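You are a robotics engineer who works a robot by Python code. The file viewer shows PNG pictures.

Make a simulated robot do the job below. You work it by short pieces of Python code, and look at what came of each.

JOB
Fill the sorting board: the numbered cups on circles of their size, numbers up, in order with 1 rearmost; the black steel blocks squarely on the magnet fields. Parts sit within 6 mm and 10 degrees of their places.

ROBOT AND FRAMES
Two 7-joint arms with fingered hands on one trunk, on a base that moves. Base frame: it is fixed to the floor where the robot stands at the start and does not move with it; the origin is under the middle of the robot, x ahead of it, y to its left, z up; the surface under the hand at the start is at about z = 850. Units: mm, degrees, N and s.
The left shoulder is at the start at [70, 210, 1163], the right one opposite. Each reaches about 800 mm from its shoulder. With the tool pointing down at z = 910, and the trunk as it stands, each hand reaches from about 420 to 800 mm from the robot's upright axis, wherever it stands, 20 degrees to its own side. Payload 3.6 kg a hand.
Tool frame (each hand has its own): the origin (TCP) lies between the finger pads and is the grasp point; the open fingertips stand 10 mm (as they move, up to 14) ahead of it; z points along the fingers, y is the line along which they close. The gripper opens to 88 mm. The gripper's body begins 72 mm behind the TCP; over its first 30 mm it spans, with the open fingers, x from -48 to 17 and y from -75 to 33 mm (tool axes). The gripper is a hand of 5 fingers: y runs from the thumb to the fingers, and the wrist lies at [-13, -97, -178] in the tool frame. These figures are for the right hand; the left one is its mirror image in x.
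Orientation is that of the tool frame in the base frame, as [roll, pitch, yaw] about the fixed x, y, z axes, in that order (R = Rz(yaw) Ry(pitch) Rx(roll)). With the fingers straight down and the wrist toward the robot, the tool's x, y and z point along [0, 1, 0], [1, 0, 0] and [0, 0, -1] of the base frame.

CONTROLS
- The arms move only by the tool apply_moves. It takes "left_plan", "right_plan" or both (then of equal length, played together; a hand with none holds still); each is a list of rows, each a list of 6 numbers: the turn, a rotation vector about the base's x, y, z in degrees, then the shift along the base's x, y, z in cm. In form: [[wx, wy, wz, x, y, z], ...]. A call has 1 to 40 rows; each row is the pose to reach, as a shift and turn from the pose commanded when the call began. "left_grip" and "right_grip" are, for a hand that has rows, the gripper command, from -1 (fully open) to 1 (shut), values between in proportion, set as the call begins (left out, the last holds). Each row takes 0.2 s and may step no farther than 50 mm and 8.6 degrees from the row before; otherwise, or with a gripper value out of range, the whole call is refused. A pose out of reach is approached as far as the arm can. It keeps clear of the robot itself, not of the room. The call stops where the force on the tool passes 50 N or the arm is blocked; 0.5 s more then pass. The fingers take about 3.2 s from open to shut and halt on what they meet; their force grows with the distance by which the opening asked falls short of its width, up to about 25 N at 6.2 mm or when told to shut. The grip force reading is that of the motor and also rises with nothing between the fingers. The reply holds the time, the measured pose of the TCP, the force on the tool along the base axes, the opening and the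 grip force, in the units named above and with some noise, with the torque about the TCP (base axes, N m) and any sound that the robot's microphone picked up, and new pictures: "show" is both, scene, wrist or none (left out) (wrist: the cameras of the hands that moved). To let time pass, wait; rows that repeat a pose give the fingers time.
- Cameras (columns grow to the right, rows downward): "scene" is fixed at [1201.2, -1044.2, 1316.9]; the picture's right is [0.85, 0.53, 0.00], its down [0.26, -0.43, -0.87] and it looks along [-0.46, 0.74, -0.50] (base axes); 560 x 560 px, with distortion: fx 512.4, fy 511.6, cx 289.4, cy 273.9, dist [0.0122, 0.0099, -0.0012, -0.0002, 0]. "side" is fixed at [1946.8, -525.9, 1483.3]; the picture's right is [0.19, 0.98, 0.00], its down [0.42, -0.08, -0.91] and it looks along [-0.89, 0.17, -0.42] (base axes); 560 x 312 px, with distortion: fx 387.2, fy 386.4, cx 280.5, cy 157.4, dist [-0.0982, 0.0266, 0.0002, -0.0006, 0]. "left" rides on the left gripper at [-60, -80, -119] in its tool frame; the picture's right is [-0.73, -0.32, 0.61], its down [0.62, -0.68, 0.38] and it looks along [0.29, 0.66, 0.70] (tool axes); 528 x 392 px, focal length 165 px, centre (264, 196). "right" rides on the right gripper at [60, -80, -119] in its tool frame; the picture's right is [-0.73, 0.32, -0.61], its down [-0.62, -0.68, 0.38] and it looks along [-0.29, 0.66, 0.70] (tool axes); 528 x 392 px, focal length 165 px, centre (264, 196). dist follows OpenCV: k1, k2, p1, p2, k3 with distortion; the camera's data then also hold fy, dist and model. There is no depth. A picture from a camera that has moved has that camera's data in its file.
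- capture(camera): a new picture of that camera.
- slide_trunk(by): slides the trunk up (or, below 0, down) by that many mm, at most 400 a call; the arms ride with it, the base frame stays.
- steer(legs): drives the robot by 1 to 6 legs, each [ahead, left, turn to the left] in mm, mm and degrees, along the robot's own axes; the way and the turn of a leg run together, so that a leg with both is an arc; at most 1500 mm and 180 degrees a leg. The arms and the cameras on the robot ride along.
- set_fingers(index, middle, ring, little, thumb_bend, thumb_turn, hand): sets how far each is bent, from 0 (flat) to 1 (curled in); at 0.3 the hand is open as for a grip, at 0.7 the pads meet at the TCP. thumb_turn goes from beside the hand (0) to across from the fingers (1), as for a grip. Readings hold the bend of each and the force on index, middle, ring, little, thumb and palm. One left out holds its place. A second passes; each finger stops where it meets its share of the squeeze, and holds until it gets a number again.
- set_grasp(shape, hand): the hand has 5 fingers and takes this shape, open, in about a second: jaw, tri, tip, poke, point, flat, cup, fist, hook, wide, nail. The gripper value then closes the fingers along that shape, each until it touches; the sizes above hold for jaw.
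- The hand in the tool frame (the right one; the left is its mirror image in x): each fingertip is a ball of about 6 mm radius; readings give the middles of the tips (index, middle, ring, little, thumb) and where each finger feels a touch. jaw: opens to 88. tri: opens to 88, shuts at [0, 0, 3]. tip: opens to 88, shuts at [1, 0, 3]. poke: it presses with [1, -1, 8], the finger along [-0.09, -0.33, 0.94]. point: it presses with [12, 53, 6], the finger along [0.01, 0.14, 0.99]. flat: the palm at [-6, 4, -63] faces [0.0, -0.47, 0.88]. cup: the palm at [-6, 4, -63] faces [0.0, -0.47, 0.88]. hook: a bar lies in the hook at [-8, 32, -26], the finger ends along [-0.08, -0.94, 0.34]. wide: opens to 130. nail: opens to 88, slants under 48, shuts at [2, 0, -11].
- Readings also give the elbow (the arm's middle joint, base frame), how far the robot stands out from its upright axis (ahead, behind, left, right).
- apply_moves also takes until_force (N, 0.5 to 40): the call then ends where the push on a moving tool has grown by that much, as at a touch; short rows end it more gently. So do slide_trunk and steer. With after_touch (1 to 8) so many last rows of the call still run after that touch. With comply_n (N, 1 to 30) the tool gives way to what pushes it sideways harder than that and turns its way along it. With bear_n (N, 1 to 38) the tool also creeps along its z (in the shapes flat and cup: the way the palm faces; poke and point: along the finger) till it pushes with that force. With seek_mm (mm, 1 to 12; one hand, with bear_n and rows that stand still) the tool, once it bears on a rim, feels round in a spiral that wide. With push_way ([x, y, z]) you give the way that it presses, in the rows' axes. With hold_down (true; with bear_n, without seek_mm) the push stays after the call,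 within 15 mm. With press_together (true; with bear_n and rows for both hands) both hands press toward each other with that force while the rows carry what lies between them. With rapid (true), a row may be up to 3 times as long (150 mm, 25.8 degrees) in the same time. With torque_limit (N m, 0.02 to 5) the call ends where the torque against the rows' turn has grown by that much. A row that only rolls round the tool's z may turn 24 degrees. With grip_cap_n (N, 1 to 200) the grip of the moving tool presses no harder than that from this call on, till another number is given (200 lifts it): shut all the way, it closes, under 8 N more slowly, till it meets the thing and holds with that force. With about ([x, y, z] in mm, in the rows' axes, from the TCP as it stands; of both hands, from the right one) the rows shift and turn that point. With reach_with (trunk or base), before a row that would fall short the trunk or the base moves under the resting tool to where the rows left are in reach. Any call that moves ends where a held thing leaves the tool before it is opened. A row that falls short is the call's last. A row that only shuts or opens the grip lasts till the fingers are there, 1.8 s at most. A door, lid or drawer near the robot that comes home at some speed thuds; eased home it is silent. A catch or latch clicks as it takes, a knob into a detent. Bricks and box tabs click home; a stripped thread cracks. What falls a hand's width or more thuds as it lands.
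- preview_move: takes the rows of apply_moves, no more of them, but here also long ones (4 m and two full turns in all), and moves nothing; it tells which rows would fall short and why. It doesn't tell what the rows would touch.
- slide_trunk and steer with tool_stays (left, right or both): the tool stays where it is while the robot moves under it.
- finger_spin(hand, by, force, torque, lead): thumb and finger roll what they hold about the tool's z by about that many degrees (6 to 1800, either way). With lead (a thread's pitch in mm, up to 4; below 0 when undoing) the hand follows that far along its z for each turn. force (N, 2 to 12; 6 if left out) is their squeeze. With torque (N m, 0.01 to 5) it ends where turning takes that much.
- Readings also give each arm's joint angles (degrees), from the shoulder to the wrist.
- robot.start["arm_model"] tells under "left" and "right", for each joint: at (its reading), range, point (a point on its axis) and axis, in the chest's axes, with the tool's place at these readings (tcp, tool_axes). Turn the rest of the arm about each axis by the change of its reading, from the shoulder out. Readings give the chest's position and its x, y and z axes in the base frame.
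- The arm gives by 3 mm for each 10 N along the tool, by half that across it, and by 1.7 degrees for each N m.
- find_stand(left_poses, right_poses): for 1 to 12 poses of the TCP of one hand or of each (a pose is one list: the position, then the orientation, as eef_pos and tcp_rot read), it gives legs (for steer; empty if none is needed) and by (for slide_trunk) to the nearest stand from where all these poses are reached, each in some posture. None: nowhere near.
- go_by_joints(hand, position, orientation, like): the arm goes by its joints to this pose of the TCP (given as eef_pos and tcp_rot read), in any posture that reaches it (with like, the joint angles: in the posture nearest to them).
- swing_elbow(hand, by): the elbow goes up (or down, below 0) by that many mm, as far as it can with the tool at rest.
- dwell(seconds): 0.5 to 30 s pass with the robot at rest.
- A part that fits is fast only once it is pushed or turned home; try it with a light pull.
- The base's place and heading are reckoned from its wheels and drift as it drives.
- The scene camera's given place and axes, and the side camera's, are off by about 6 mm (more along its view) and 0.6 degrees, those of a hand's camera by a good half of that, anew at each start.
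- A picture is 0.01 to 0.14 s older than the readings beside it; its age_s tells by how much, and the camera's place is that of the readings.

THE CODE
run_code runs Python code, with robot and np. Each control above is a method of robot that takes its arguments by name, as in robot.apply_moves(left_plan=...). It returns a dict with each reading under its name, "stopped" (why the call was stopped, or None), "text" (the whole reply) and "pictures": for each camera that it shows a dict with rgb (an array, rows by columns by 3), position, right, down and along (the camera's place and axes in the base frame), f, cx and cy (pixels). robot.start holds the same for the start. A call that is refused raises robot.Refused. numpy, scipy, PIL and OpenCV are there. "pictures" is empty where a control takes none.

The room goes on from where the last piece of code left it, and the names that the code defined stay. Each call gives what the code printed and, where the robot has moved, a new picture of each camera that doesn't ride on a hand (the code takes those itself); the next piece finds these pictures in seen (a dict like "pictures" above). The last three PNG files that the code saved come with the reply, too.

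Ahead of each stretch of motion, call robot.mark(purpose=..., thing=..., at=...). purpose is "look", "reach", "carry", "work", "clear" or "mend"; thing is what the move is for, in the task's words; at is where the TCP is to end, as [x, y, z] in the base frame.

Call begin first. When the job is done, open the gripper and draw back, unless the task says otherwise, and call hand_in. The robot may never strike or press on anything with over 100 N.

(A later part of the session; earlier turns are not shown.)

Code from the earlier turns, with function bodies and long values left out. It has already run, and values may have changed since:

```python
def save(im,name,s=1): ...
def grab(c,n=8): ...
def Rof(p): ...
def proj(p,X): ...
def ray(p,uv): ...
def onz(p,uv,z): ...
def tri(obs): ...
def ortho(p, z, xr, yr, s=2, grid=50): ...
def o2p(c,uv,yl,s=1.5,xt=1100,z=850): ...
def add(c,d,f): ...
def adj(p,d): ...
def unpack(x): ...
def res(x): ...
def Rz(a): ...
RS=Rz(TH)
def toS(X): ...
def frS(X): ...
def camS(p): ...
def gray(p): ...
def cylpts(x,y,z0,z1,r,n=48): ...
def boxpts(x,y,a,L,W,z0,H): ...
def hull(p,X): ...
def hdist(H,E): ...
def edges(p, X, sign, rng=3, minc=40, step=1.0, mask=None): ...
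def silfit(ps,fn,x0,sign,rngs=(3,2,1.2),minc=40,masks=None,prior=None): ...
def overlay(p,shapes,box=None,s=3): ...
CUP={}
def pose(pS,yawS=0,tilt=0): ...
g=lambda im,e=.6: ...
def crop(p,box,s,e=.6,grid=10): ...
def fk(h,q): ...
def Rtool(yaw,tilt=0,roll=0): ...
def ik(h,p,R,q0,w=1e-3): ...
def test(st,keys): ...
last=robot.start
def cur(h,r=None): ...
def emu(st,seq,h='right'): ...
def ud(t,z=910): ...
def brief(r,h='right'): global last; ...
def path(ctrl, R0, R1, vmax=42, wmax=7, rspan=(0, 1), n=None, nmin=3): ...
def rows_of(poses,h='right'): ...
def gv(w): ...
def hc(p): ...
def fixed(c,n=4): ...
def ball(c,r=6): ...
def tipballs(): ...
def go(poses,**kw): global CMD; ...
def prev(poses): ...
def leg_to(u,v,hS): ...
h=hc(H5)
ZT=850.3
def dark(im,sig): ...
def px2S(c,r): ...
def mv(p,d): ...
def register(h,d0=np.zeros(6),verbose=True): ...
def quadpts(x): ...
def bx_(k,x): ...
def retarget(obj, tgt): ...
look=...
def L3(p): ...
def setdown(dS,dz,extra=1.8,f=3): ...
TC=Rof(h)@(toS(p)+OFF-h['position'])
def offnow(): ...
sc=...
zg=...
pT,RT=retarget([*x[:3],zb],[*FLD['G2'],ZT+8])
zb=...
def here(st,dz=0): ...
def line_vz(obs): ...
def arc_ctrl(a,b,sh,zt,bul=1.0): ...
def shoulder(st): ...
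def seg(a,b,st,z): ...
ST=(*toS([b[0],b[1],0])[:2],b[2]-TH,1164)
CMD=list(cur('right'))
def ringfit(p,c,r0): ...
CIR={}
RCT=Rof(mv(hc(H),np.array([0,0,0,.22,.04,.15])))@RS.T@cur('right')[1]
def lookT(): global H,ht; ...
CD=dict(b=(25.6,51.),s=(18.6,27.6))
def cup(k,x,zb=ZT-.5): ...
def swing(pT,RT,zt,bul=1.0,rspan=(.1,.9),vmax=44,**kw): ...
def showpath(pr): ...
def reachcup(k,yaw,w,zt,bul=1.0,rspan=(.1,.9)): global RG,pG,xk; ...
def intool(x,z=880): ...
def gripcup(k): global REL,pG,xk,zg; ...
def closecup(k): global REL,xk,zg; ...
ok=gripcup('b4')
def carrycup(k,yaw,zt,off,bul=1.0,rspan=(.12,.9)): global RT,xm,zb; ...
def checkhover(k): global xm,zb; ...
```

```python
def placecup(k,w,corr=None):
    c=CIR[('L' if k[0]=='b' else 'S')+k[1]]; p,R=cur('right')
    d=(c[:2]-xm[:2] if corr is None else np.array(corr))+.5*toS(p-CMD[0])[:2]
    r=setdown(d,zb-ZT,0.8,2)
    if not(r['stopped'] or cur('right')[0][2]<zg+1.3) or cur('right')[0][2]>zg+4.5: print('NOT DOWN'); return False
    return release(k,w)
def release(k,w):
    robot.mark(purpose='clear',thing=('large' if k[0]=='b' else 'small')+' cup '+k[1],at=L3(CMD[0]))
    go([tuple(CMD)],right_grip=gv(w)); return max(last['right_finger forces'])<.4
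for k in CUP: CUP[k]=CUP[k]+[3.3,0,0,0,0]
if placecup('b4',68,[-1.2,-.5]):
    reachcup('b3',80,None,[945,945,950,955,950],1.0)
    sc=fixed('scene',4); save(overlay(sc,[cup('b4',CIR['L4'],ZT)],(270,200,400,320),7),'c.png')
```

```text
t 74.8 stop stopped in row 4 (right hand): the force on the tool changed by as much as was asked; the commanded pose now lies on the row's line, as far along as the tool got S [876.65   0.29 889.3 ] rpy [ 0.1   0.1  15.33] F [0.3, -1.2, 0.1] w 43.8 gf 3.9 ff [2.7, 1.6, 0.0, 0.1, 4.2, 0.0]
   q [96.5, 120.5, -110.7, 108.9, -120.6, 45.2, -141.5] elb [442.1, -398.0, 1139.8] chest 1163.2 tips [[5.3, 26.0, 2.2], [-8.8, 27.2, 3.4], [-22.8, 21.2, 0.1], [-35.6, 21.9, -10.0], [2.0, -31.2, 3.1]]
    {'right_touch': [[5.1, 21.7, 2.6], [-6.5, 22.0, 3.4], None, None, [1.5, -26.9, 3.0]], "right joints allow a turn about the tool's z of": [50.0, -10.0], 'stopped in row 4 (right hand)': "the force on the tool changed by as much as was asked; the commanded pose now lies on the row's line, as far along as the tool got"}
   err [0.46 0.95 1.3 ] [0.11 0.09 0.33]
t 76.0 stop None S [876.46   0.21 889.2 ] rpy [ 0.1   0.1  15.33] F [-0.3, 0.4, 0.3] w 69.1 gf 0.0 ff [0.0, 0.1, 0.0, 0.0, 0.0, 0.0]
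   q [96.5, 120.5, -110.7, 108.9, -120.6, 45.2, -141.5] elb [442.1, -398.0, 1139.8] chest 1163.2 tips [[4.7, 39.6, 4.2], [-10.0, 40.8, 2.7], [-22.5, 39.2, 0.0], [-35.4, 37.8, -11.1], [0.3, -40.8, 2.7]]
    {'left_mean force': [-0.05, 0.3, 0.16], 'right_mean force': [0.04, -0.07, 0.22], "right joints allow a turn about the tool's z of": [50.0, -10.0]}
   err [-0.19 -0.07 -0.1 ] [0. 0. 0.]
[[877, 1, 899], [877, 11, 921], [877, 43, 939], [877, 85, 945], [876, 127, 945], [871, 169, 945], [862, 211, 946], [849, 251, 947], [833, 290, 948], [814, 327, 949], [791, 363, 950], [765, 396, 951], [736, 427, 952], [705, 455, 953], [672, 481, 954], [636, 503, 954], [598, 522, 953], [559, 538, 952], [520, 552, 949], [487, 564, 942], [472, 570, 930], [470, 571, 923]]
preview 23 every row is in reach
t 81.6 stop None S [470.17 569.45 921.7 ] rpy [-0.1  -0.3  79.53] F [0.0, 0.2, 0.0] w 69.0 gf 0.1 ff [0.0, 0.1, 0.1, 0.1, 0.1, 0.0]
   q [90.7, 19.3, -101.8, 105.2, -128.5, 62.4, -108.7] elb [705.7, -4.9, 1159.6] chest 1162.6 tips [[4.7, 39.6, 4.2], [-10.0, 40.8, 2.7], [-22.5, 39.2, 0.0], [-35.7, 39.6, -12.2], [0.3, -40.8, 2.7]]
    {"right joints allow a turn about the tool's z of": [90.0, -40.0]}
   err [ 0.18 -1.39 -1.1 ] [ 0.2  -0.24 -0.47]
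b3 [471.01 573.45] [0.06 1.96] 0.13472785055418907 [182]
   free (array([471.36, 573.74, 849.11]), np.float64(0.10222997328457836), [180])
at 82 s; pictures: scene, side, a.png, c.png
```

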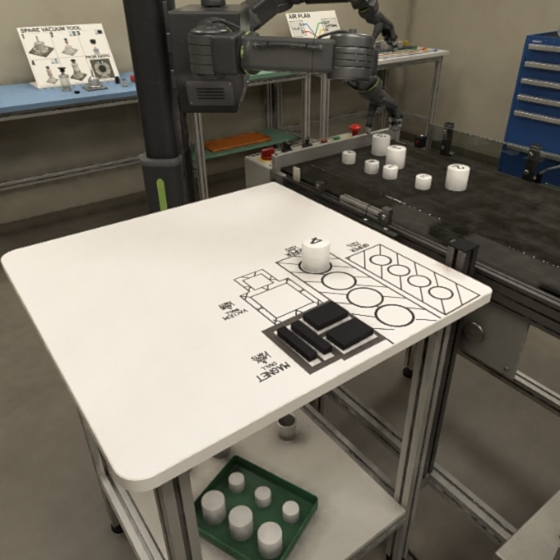

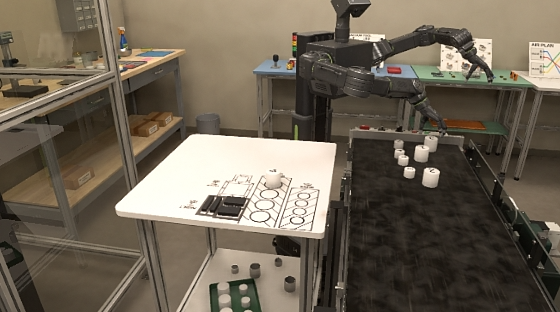

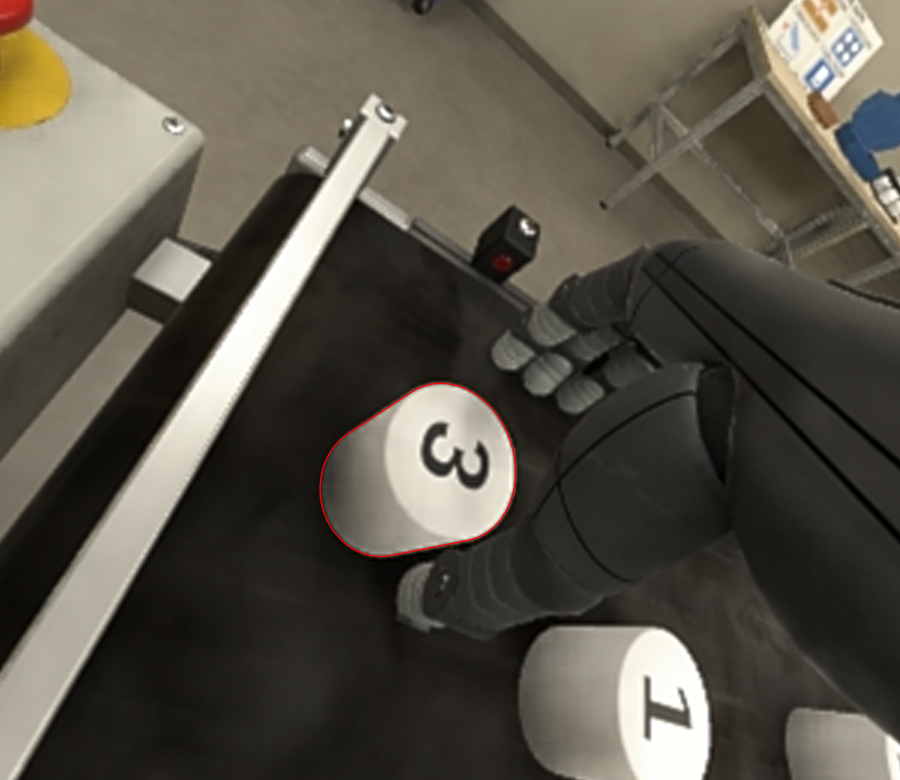

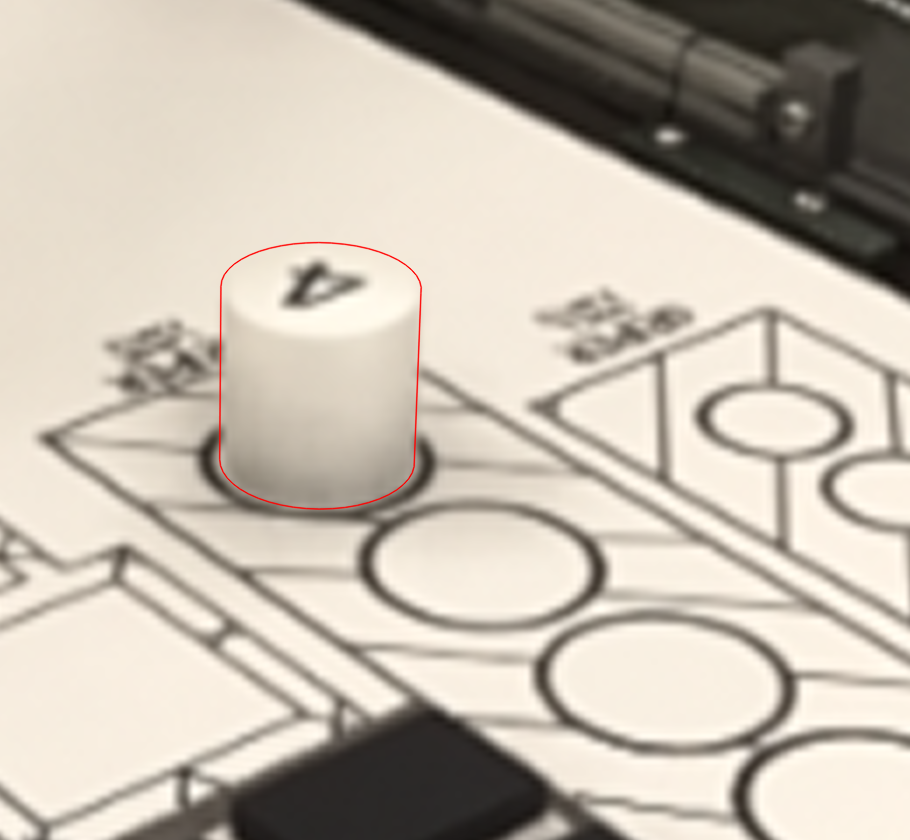

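```python
def swing(pT,RT,zt,bul=1.0,rspan=(.1,.9),vmax=44,**kw):
    ct=arc_ctrl(toS(CMD[0]),toS(pT),shoulder(ST),zt,bul); ct=[ct[0],(ct[0]+ct[1])/2]+ct[1:]
    return path([frS(q) for q in ct],CMD[1],RT,vmax=vmax,wmax=7.5,rspan=rspan)
if gripcup('b3'):
    carrycup('b3',-32,[968,972,970,964,935],(-.5,.7),1.0,(.1,.93))
```

```text
t 82.7 stop None S [468.44 574.04 889.4 ] rpy [-0.1  -0.3  79.53] F [-0.1, -0.4, -0.6] w 69.0 gf 0.1 ff [0.0, 0.1, 0.0, 0.0, 0.0, 0.0]
   q [87.2, 18.0, -103.8, 102.5, -132.6, 60.3, -107.6] elb [704.0, -2.0, 1139.2] chest 1162.6 tips [[4.7, 39.6, 4.2], [-10.0, 40.8, 2.7], [-22.5, 39.2, 0.0], [-35.7, 39.6, -12.2], [0.3, -40.8, 2.7]]
    {"right joints allow a turn about the tool's z of": [90.0, -40.0]}
   err [-0.99  0.31 -0.4 ] [ 0.2  -0.24 -0.47]
in tool [-0.94  0.8   9.41] 0.10544003334421329 [132]
t 84.4 stop None S [468.31 574.1  889.4 ] rpy [-0.1  -0.3  79.53] F [-0.6, 0.5, 0.5] w 43.0 gf 3.7 ff [3.0, 2.7, 0.0, 0.0, 5.6, 0.0]
   q [87.2, 18.0, -103.8, 102.6, -132.7, 60.3, -107.5] elb [704.0, -2.0, 1139.2] chest 1162.6 tips [[4.8, 26.5, 2.8], [-8.9, 27.0, 3.6], [-22.2, 20.3, -0.2], [-34.7, 22.2, -11.4], [-0.9, -29.7, 2.3]]
    {'left_mean force': [-0.02, 0.14, -0.17], 'right_mean force': [-0.13, 0.23, -0.05], 'right_touch': [[3.9, 23.9, 2.7], [-8.9, 22.4, 4.0], None, None, [-0.3, -26.1, 3.0]], "right joints allow a turn about the tool's z of": [90.0, -40.0]}
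   err [-1.12  0.37 -0.4 ] [ 0.2  -0.24 -0.47]
held [-1.72 -0.88  9.4 ] 0.17668154678358117 [132]
[[469, 574, 899], [469, 574, 921], [472, 573, 955], [507, 563, 966], [545, 552, 969], [582, 542, 970], [619, 528, 971], [654, 512, 971], [688, 494, 971], [721, 472, 971], [752, 449, 971], [781, 423, 970], [808, 394, 970], [832, 364, 969], [855, 332, 968], [874, 298, 967], [891, 264, 965], [906, 227, 963], [917, 190, 960], [926, 152, 956], [932, 114, 951], [935, 76, 945], [939, 38, 935], [941, 10, 919], [942, 0, 903], [942, -1, 896]]
preview 26 right hand would fall short: row 21 (row 21: joint 6 at its end (1 is at the shoulder); short by 18.0 mm and 3.0 degrees; another posture of the arm reaches the last pose; with reach_with the robot looks for a place from which the rows are in reach)
at 84 s; pictures: scene, side, b.png
```

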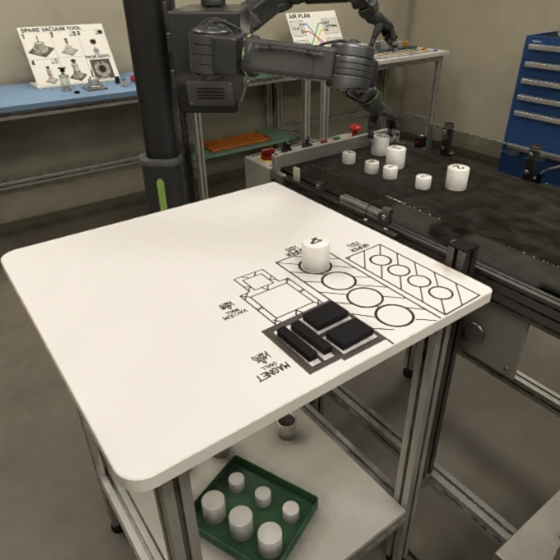

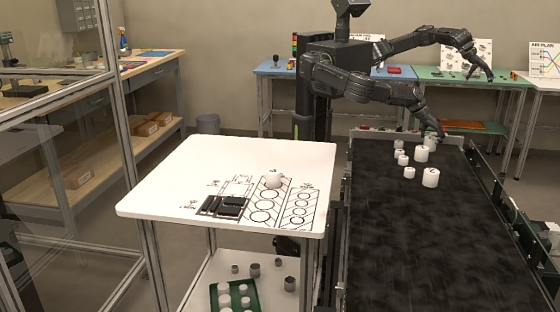

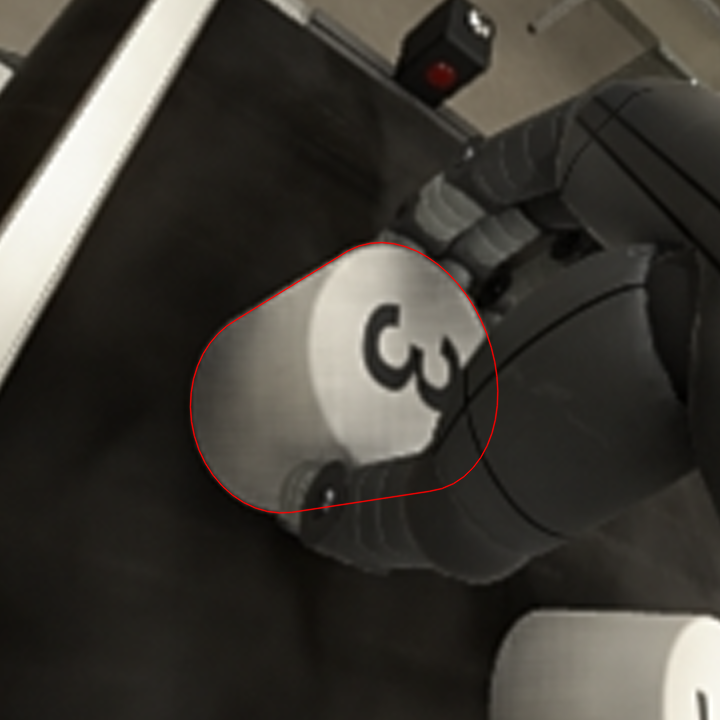

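```python
def carrycup(k,yaw,zc,off,tries=((.15,.95),(.25,.97),(.35,.98))):
    global RT
    c=CIR[('L' if k[0]=='b' else 'S')+k[1]]; RT=RS@Rtool(yaw)
    pT=frS([c[0]-off[0],c[1]-off[1],zg+7])-RT@[REL[0],REL[1],0]
    ct=route(toS(CMD[0]),toS(pT),zc,zg+32)
    for rs in tries:
        pr=path([frS(q) for q in ct],CMD[1],RT,vmax=40,wmax=7.5,rspan=rs)
        if prev(pr): break
    else: showpath(pr); return False
    showpath(pr)
    gap=min(toS(p)[2]-zg+ZT for p,R in pr if 205<toS(p)[1]<300)-901; print('guard gap',gap)
    if gap<15: return False
    robot.mark(purpose='carry',thing=('large' if k[0]=='b' else 'small')+' cup '+k[1]+' to its circle',at=L3(pT-[0,0,7]))
    go(pr); checkhover(k); return True
def route(a,b,zc,zl):
    # a on the belt, b on the board
    sh=shoulder(ST); ra,rb=np.linalg.norm(a[:2]-sh),np.linalg.norm(b[:2]-sh); ta,tb=np.arctan2(*(a[:2]-sh)[::-1]),np.arctan2(*(b[:2]-sh)[::-1])
    f=np.linspace(0,1,200); q=sh+(ra+(rb-ra)*f)[:,None]*np.c_[np.cos(ta+(tb-ta)*f),np.sin(ta+(tb-ta)*f)]; l=a[:2]+(b[:2]-a[:2])*f[:,None]
    rmin=np.linalg.norm(l[100]-sh); bul=np.clip((530-rmin)/max(np.linalg.norm(q[100]-l[100]),1),0,1.2); q=l+(q-l)*bul
    ig=np.argmin(abs(q[:,1]-165))
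    return [a,np.r_[a[:2],(a[2]+zc)/2+3],np.r_[a[:2],zc],np.r_[q[ig//3],zc+2],np.r_[q[2*ig//3],zc+2],np.r_[q[ig],zc],np.r_[b[:2],zl],np.r_[b[:2],(zl+b[2])/2],b]
carrycup('b3',-32,968,(-.5,.7),((.25,.97),(.35,.98)))
```

```text
preview 26 every row is in reach
[[469, 574, 899], [469, 574, 921], [473, 573, 956], [510, 563, 966], [548, 554, 968], [586, 544, 969], [624, 532, 969], [660, 516, 970], [696, 498, 970], [729, 477, 970], [761, 453, 970], [790, 427, 970], [817, 398, 970], [842, 367, 970], [864, 334, 970], [883, 300, 969], [900, 264, 969], [914, 227, 968], [926, 189, 965], [935, 151, 960], [940, 112, 953], [942, 74, 943], [942, 36, 931], [942, 5, 920], [942, -1, 903], [942, -1, 896]]
guard gap 27.593970120698145
t 90.9 stop None S [940.12  -1.65 897.4 ] rpy [  0.     0.   -32.07] F [0.2, 0.5, -0.1] w 43.5 gf 3.0 ff [1.7, 1.7, 0.0, 0.0, 3.3, 0.1]
   q [94.0, 101.7, -109.0, 96.2, -131.1, 71.8, -89.0] elb [535.9, -374.5, 1150.3] chest 1164.5 tips [[6.0, 27.1, 3.9], [-10.0, 26.9, 4.3], [-22.2, 20.3, -0.2], [-34.7, 22.2, -11.4], [0.0, -31.1, 3.2]]
    {'right_touch': [[2.9, 23.1, 4.1], [-9.0, 21.9, 3.4], None, None, [-0.3, -25.4, 2.8]], "right joints allow a turn about the tool's z of": [10.0, -50.0]}
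   err [-2.12 -0.97  1.  ] [-0.   -0.   -0.07]
reg n 607 d [ 2.26 -1.96 -3.26  0.2  -0.2   0.31] res 0.14
off [ 0.1   0.68 -0.21] cup [938.56  -1.96] err [-1.52 -0.99] gap 7.999999999999886
at 91 s; pictures: scene, side, a.png, c.png
```

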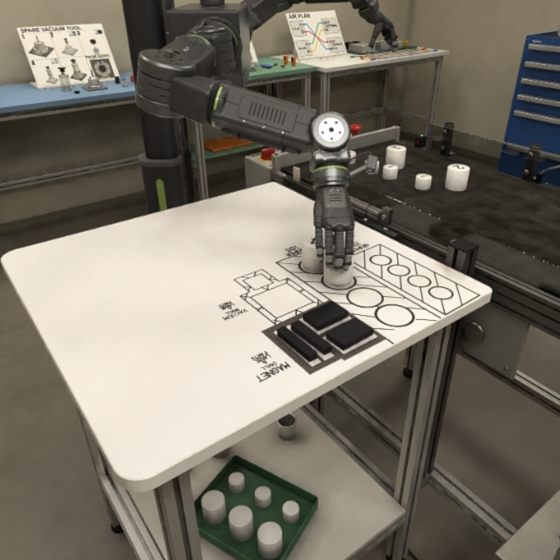

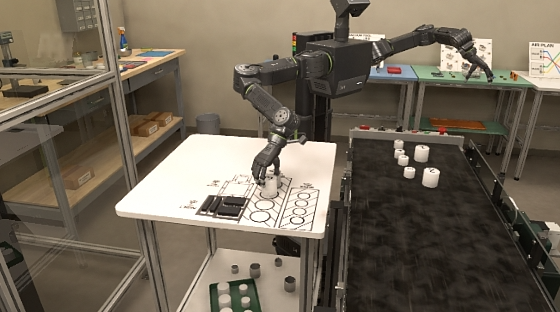

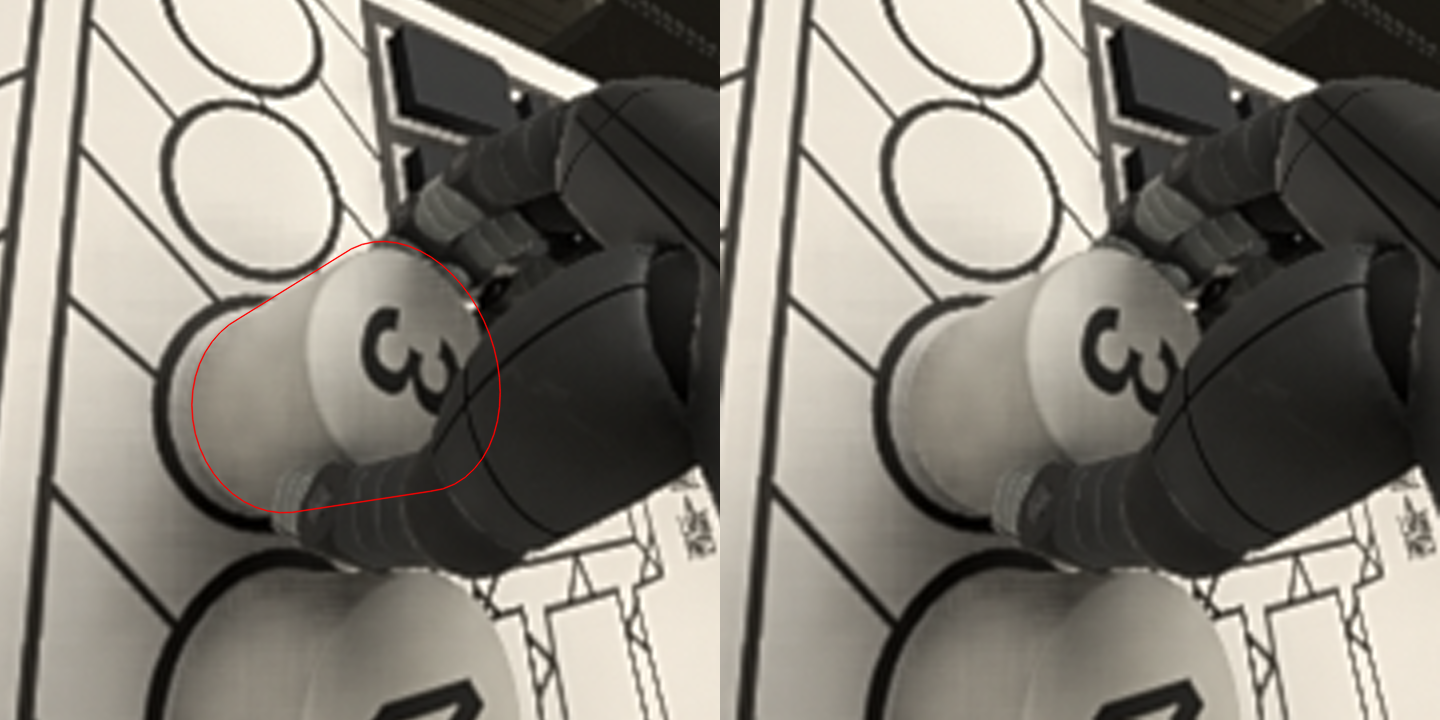

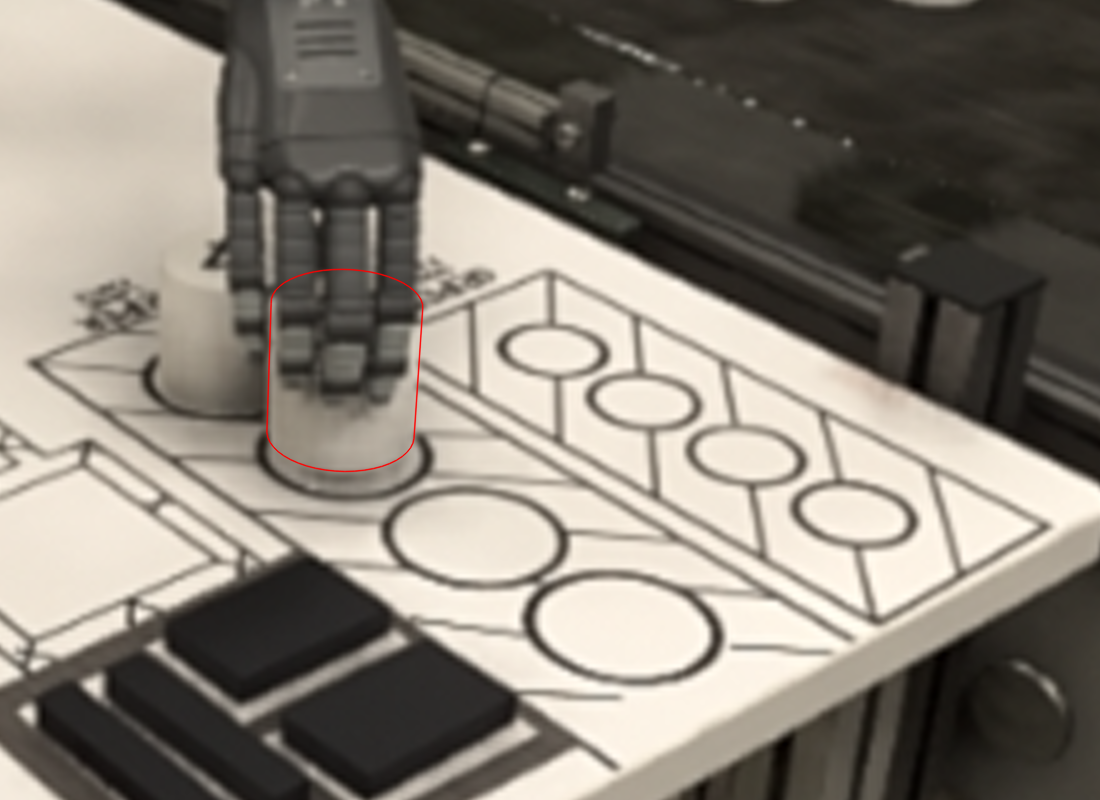

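```python
def reachcup(k,yaw,w,zc=945,zl=None,tries=((.05,.7),(.05,.5),(.1,.9))):
    global RG,pG,xk
    sc_=fixed('scene',2); sd_=fixed('side',2); x0=CUP[k]-[3.3,0,0,0,0]
    x,e,n=silfit([sc_,sd_],lambda x:cylpts(*x,*x0[2:]),x0[:2],1); print('pre',k,x-x0[:2],round(e,2),n)
    if np.linalg.norm(x-x0[:2])>5 or sum(n)<22: print('MOVED?'); return False
    top=ZT-.5+CD[k[0]][1]; RG=RS@Rtool(yaw); pG=frS([CUP[k][0]+.8,CUP[k][1],top-11])+RG@[1.6,0,0]
    b=toS(CMD[0]); ct=route(toS(pG)+[0,0,32],b,zc,zl or b[2]+40)[::-1]
    for rs in tries:
        pr=path([frS(q) for q in ct],CMD[1],RG,vmax=44,wmax=8,rspan=rs)
        if prev(pr+[(pG,RG)]): break
    else: showpath(pr); return False
    showpath(pr)
    robot.mark(purpose='reach',thing=('large' if k[0]=='b' else 'small')+' cup '+k[1],at=L3(pG))
    go(pr,**({} if w is None else dict(right_grip=gv(w)))); lookT()
    xk,e,n=silfit([ht],lambda x:cup(k,x),CUP[k][:2],1,rngs=(5,3,2,1.2)); print(k,xk,xk-CUP[k][:2],e,n)
    save(overlay(ht,[cup(k,xk)],(100,80,400,340),3),'a.png'); return True
DONE=['b4']
def boardpic():
    global sc
    sc=fixed('scene',4); save(overlay(sc,[cup(k,CIR[('L' if k[0]=='b' else 'S')+k[1]],ZT) for k in DONE],(280,220,480,340),6),'c.png')
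if placecup('b3',67):
    DONE.append('b3'); reachcup('b2',40,None); boardpic()
```

```text
t 91.9 stop None S [941.2   -0.57 888.8 ] rpy [  0.1    0.   -32.27] F [0.2, -0.6, 1.8] w 43.5 gf 3.0 ff [1.7, 1.8, 0.0, 0.0, 3.1, 0.0]
   q [93.2, 100.9, -109.9, 95.4, -131.2, 70.6, -87.9] elb [541.9, -374.0, 1155.9] chest 1164.6 tips [[6.0, 27.1, 3.9], [-10.0, 26.9, 4.3], [-22.2, 20.3, -0.2], [-34.7, 22.2, -11.4], [0.0, -31.1, 3.2]]
    {'right_touch': [[3.6, 23.6, 3.6], [-8.9, 23.4, 4.0], None, None, [-0.2, -26.7, 2.4]], "right joints allow a turn about the tool's z of": [10.0, -60.0]}
   err [-1.5  -0.39  0.2 ] [ 0.06 -0.08 -0.27]
t 93.6 stop None S [940.99  -0.33 888.4 ] rpy [  0.    -0.   -32.17] F [-0.3, 0.3, 0.1] w 68.8 gf 0.0 ff [0.0, 0.0, 0.1, 0.1, 0.0, 0.0]
   q [93.2, 100.8, -109.9, 95.4, -131.2, 70.5, -87.8] elb [541.9, -374.0, 1155.9] chest 1164.5 tips [[5.0, 39.5, 4.5], [-10.5, 39.9, 3.7], [-22.7, 39.0, 1.3], [-35.7, 40.2, -11.8], [-0.3, -40.3, 3.3]]
    {'left_mean force': [0.16, -0.06, -0.25], 'right_mean force': [0.02, -0.35, 0.39], "right joints allow a turn about the tool's z of": [10.0, -60.0]}
   err [-1.71 -0.15 -0.2 ] [-0.   -0.   -0.17]
pre b2 [-0.56  0.83] 0.11 [89, 64]
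preview 18 every row is in reach
[[943, 0, 899], [943, 2, 922], [940, 40, 932], [938, 83, 937], [935, 126, 941], [929, 169, 944], [922, 211, 946], [911, 253, 946], [899, 294, 947], [884, 335, 947], [867, 375, 947], [848, 414, 947], [827, 451, 946], [804, 488, 946], [785, 518, 943], [780, 526, 929], [780, 526, 922]]
t 98.3 stop None S [780.78 527.12 922.6 ] rpy [-0.1  -0.3  39.83] F [-0.7, -0.4, 0.6] w 68.8 gf 0.1 ff [0.0, 0.1, 0.0, 0.0, 0.0, 0.0]
   q [91.4, 38.7, -103.5, 81.7, -122.4, 59.4, -111.4] elb [719.5, -106.9, 1164.4] chest 1162.5 tips [[5.0, 39.5, 4.5], [-10.5, 39.9, 3.7], [-22.7, 39.0, 1.3], [-35.7, 40.2, -11.8], [-0.3, -40.3, 3.3]]
    {"right joints allow a turn about the tool's z of": [70.0, -30.0]}
   err [1.12 0.93 0.8 ] [-0.   -0.32 -0.17]
b2 [780.62 524.72] [ 0.73 -0.25] 0.17362523256754891 [168]
at 98 s; pictures: scene, side, a.png, c.png
```

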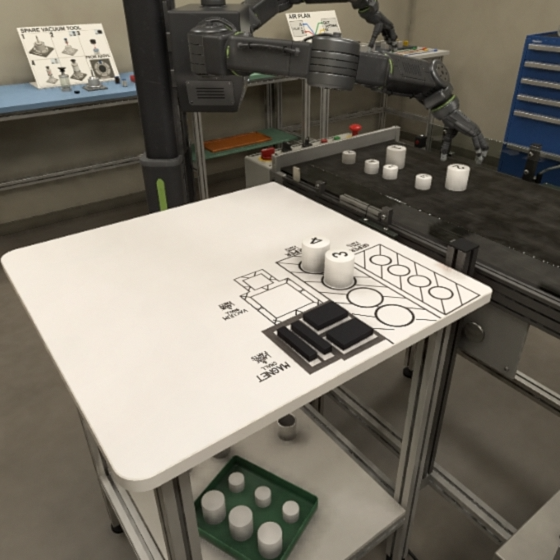

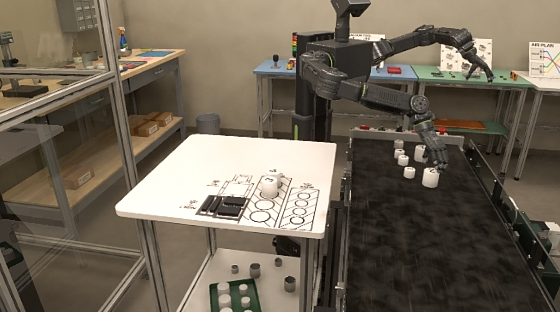

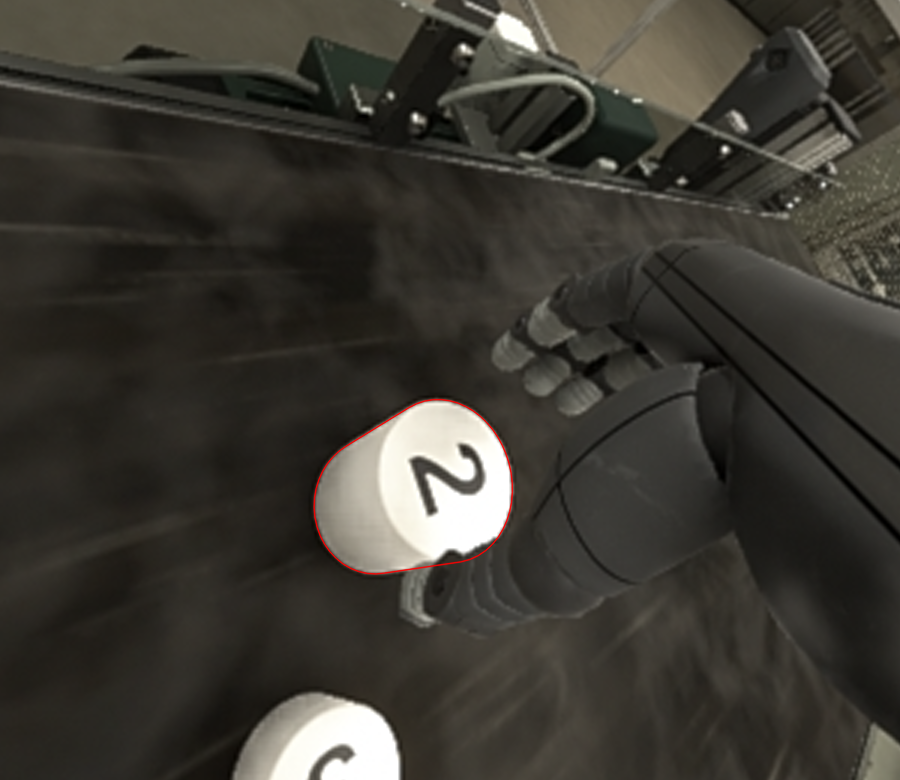

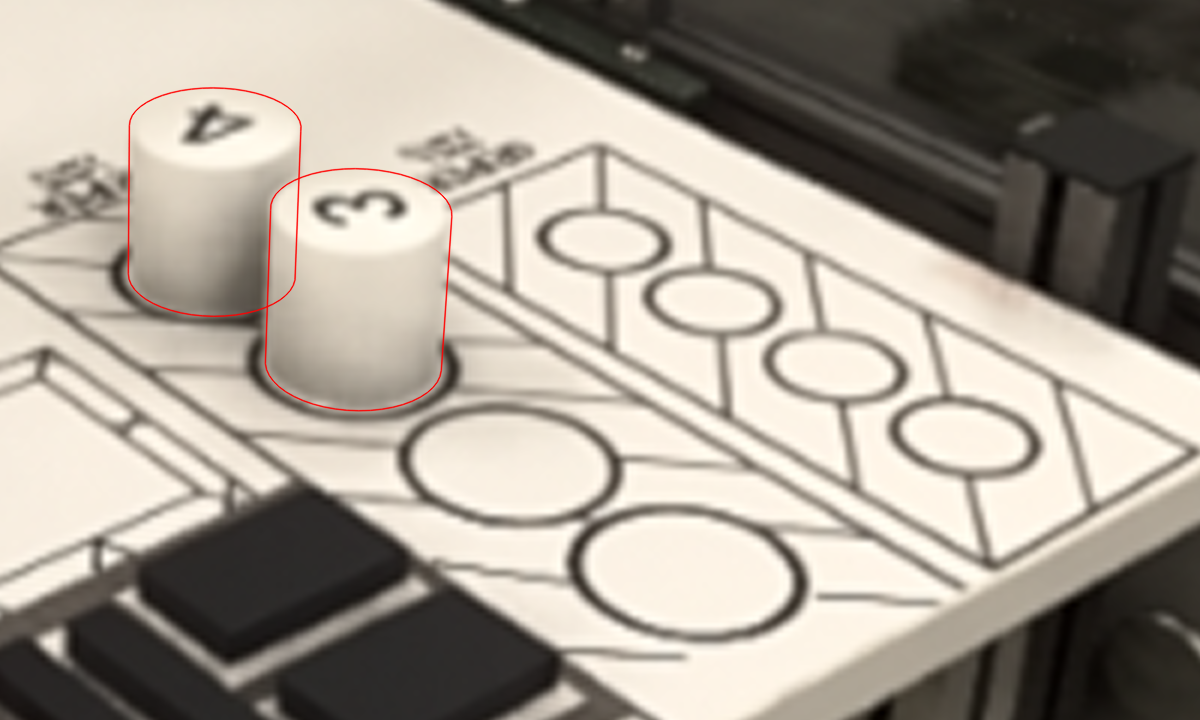

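```python
if gripcup('b2'):
    carrycup('b2',-32,968,(-.5,.7))
```

```text
t 99.7 stop None S [780.25 524.96 890.6 ] rpy [-0.1  -0.3  39.83] F [0.1, 0.4, -0.2] w 68.8 gf 0.0 ff [0.0, 0.1, 0.1, 0.0, 0.1, 0.1]
   q [88.1, 37.9, -104.4, 80.4, -125.5, 56.8, -109.2] elb [719.6, -105.0, 1145.3] chest 1162.5 tips [[5.0, 39.5, 4.5], [-10.5, 39.9, 3.7], [-22.7, 39.0, 1.3], [-35.7, 40.2, -11.8], [-0.3, -40.3, 3.3]]
    {"right joints allow a turn about the tool's z of": [70.0, -30.0]}
   err [ 0.66 -0.98  0.8 ] [-0.   -0.32 -0.17]
in tool [-1.42 -0.17 10.6 ] 0.20218298853322048 [146]
t 101.5 stop None S [780.25 524.96 890.5 ] rpy [-0.1  -0.3  39.83] F [-1.4, 0.0, 0.5] w 43.7 gf 7.7 ff [4.9, 2.8, 0.0, 0.0, 7.7, 0.0]
   q [88.1, 37.9, -104.4, 80.4, -125.5, 56.8, -109.2] elb [719.6, -105.0, 1145.3] chest 1162.5 tips [[5.2, 29.2, 3.2], [-10.1, 28.8, 2.8], [-23.2, 22.7, 1.2], [-35.9, 25.6, -10.7], [0.3, -27.6, 2.0]]
    {'left_mean force': [0.17, 0.03, -0.04], 'right_mean force': [0.07, -0.22, -0.12], 'right_touch': [[4.6, 25.3, 3.4], [-7.4, 24.7, 3.5], None, None, [0.2, -24.1, 2.1]], "right joints allow a turn about the tool's z of": [70.0, -30.0]}
   err [ 0.66 -0.98  0.7 ] [-0.   -0.32 -0.17]
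held [-1.23  1.26 10.51] 0.1454304096602776 [144]
preview 20 every row is in reach
[[780, 526, 899], [780, 526, 921], [780, 524, 955], [798, 493, 968], [817, 459, 969], [835, 425, 970], [853, 390, 970], [870, 356, 970], [887, 320, 970], [903, 285, 970], [918, 249, 969], [933, 213, 969], [947, 177, 965], [960, 141, 959], [972, 105, 951], [984, 69, 942], [995, 34, 931], [1005, 5, 920], [1006, 0, 904], [1006, 0, 897]]
guard gap 27.33535771193067
t 106.6 stop None S [1006.23   -1.02  898.5 ] rpy [ -0.1    0.   -32.07] F [-0.2, 0.0, 1.1] w 44.2 gf 5.2 ff [2.9, 1.8, 0.0, 0.0, 4.6, 0.0]
   q [87.6, 91.0, -104.0, 75.8, -124.3, 64.6, -97.2] elb [585.6, -346.7, 1155.1] chest 1162.8 tips [[5.3, 28.2, 4.3], [-8.4, 28.8, 2.4], [-23.2, 22.7, 1.2], [-35.9, 25.6, -10.7], [-0.5, -29.0, 2.7]]
    {'right_touch': [[5.1, 24.9, 3.8], [-6.9, 24.5, 2.6], None, None, [0.6, -24.3, 3.6]], "right joints allow a turn about the tool's z of": [30.0, -50.0]}
   err [-0.21 -0.71  1.  ] [-0.06  0.08 -0.07]
reg n 459 d [ 2.41 -1.24 -3.08  0.36 -0.23  0.35] res 0.14
off [ 0.56  1.17 -0.04] cup [1007.18   -1.6 ] err [ 0.82 -0.27] gap 8.0
at 107 s; pictures: scene, side, b.png, a.png, c.png
```

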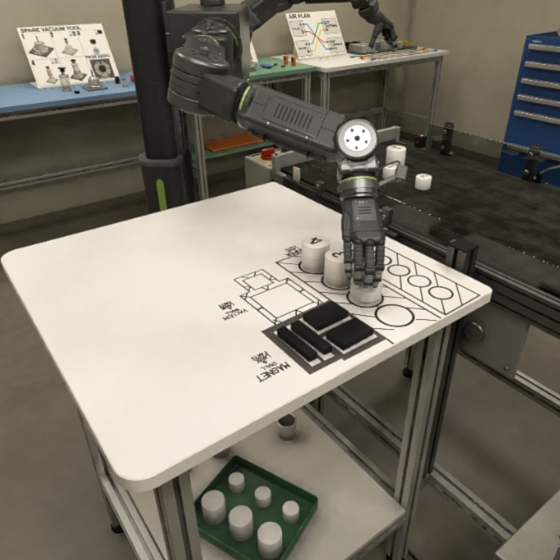

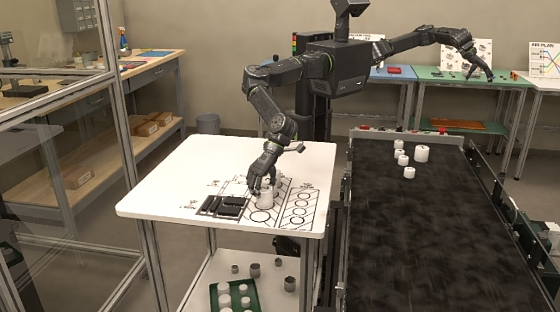

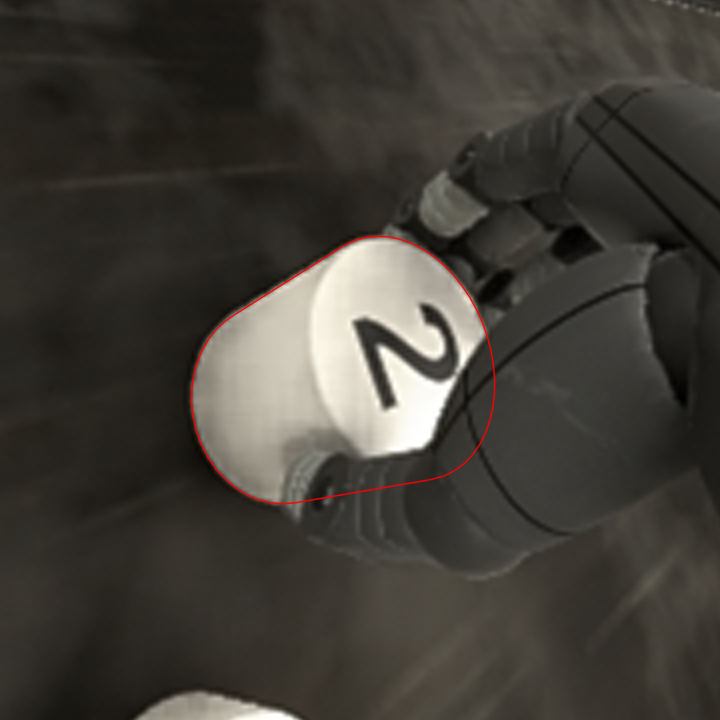

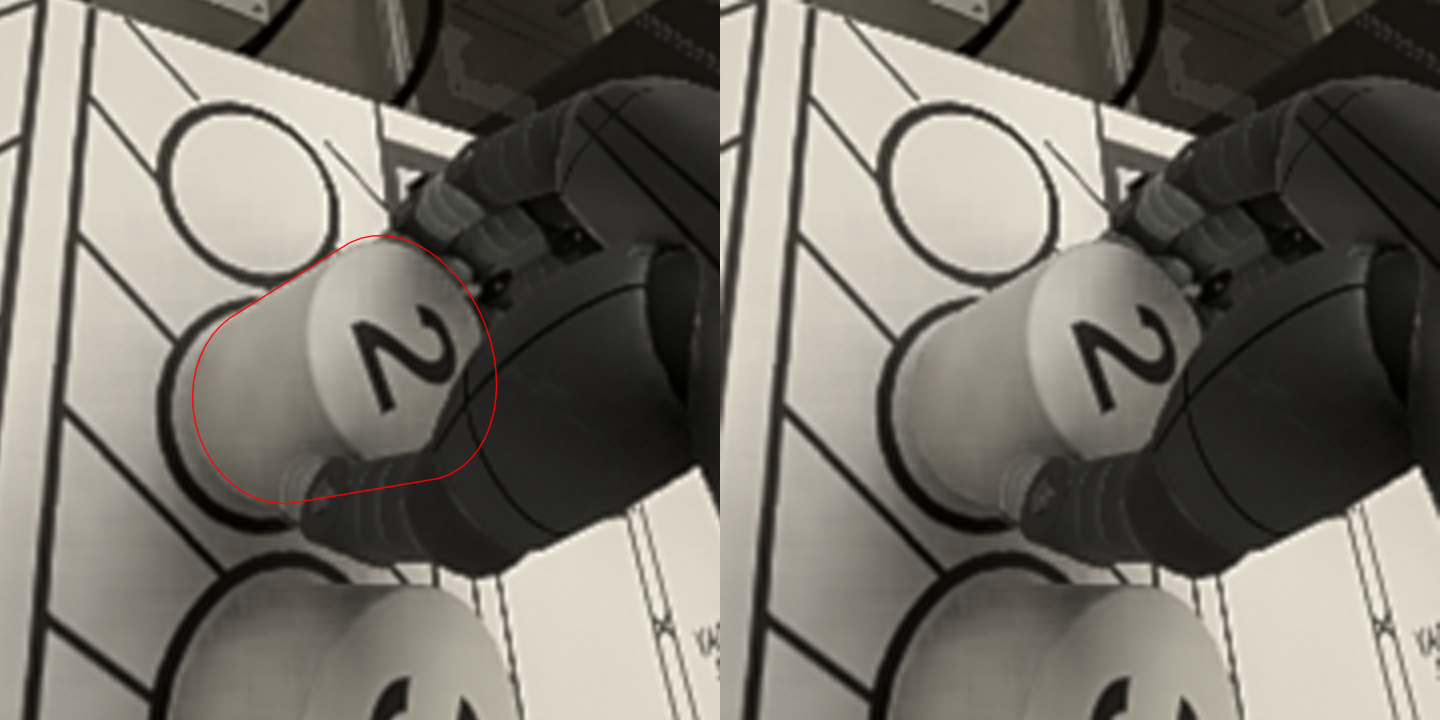

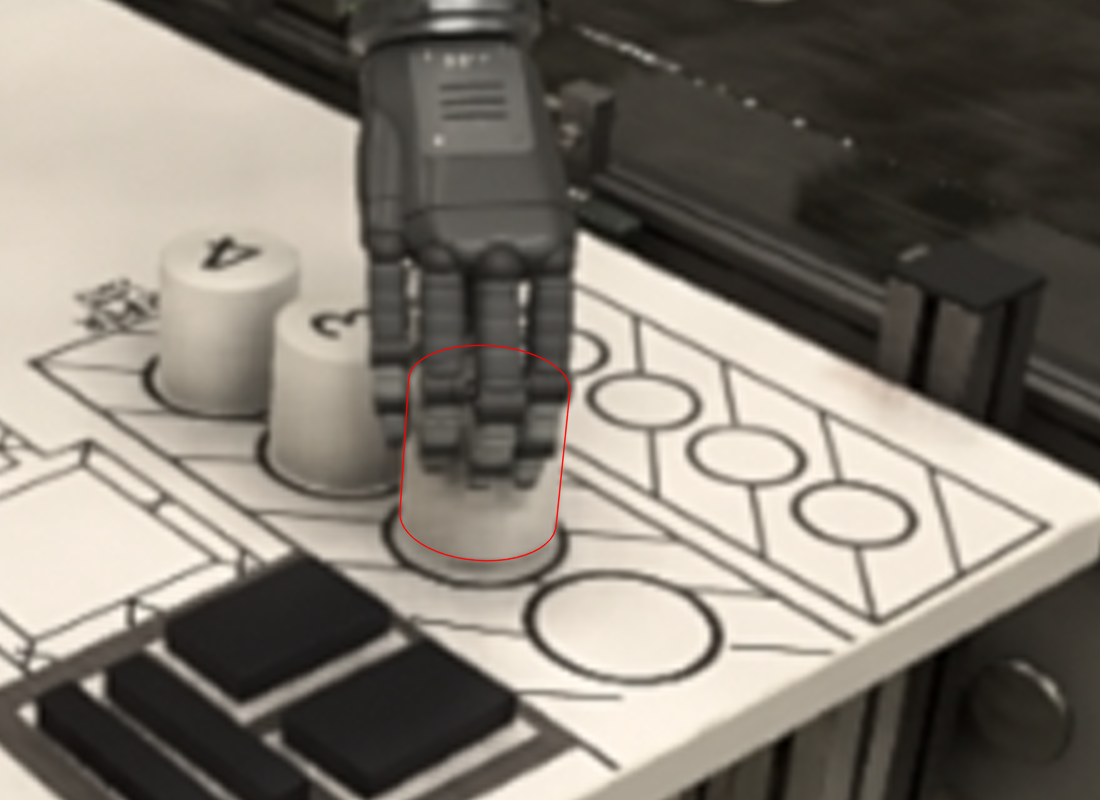

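```python
if placecup('b2',67,[-.3,0]):
    DONE.append('b2'); reachcup('b1',65,None); boardpic()
```

```text
t 107.7 stop None S [1004.5    -0.75  890.7 ] rpy [ -0.1    0.   -32.07] F [-0.3, 0.1, -0.7] w 44.1 gf 5.7 ff [2.8, 1.8, 0.0, 0.0, 4.8, 0.1]
   q [86.7, 90.7, -104.6, 75.7, -124.3, 63.6, -96.2] elb [589.0, -345.8, 1153.8] chest 1162.8 tips [[5.3, 28.2, 4.3], [-8.4, 28.8, 2.4], [-23.2, 22.7, 1.2], [-35.9, 25.6, -10.7], [0.7, -29.0, 2.9]]
    {'right_touch': [[5.4, 25.4, 3.9], [-7.0, 24.1, 2.8], None, None, [0.5, -24.1, 3.3]], "right joints allow a turn about the tool's z of": [30.0, -50.0]}
   err [-1.53 -0.08  1.  ] [-0.06  0.08 -0.07]
t 108.9 stop None S [1005.19   -0.58  889.  ] rpy [ -0.1    0.   -32.07] F [0.8, 0.1, 0.4] w 69.2 gf 0.1 ff [0.0, 0.0, 0.0, 0.0, 0.1, 0.0]
   q [86.6, 90.7, -104.7, 75.7, -124.4, 63.4, -96.0] elb [589.0, -345.8, 1153.8] chest 1162.8 tips [[5.5, 38.4, 3.8], [-10.1, 39.7, 3.0], [-23.8, 39.0, 0.9], [-36.1, 38.7, -12.5], [0.4, -40.6, 2.3]]
    {'left_mean force': [0.17, -0.02, 0.17], 'right_mean force': [0.02, -0.05, 0.22], "right joints allow a turn about the tool's z of": [30.0, -50.0]}
   err [-0.85  0.09 -0.7 ] [-0.06  0.08 -0.07]
pre b1 [-0.94  0.99] 0.09 [68, 56]
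preview 23 every row is in reach
[[1006, -1, 899], [1006, 0, 922], [999, 34, 932], [990, 73, 936], [981, 111, 940], [969, 149, 942], [954, 187, 944], [937, 223, 946], [918, 258, 946], [896, 292, 946], [872, 324, 947], [846, 355, 947], [818, 383, 947], [788, 409, 947], [756, 434, 947], [723, 456, 947], [687, 475, 946], [651, 492, 946], [614, 507, 945], [583, 520, 943], [576, 523, 928], [576, 523, 922]]
t 114.5 stop None S [575.44 521.78 922.3 ] rpy [-0.2  -0.2  64.83] F [0.1, -0.3, -0.1] w 69.2 gf 0.0 ff [0.0, 0.1, 0.0, 0.1, 0.0, 0.0]
   q [86.9, 35.3, -97.8, 110.6, -131.6, 67.8, -106.9] elb [716.5, -90.1, 1143.3] chest 1162.5 tips [[5.5, 38.4, 3.8], [-10.1, 39.7, 3.0], [-23.1, 39.3, -0.7], [-36.1, 38.7, -12.5], [0.4, -40.6, 2.3]]
    {"right joints allow a turn about the tool's z of": [100.0, -40.0]}
   err [-0.96 -0.83  0.5 ] [-0.01 -0.28 -0.17]
b1 [577.66 521.56] [ 0.61 -0.38] 0.15253543751299636 [183]
at 114 s; pictures: scene, side, a.png, c.png
```

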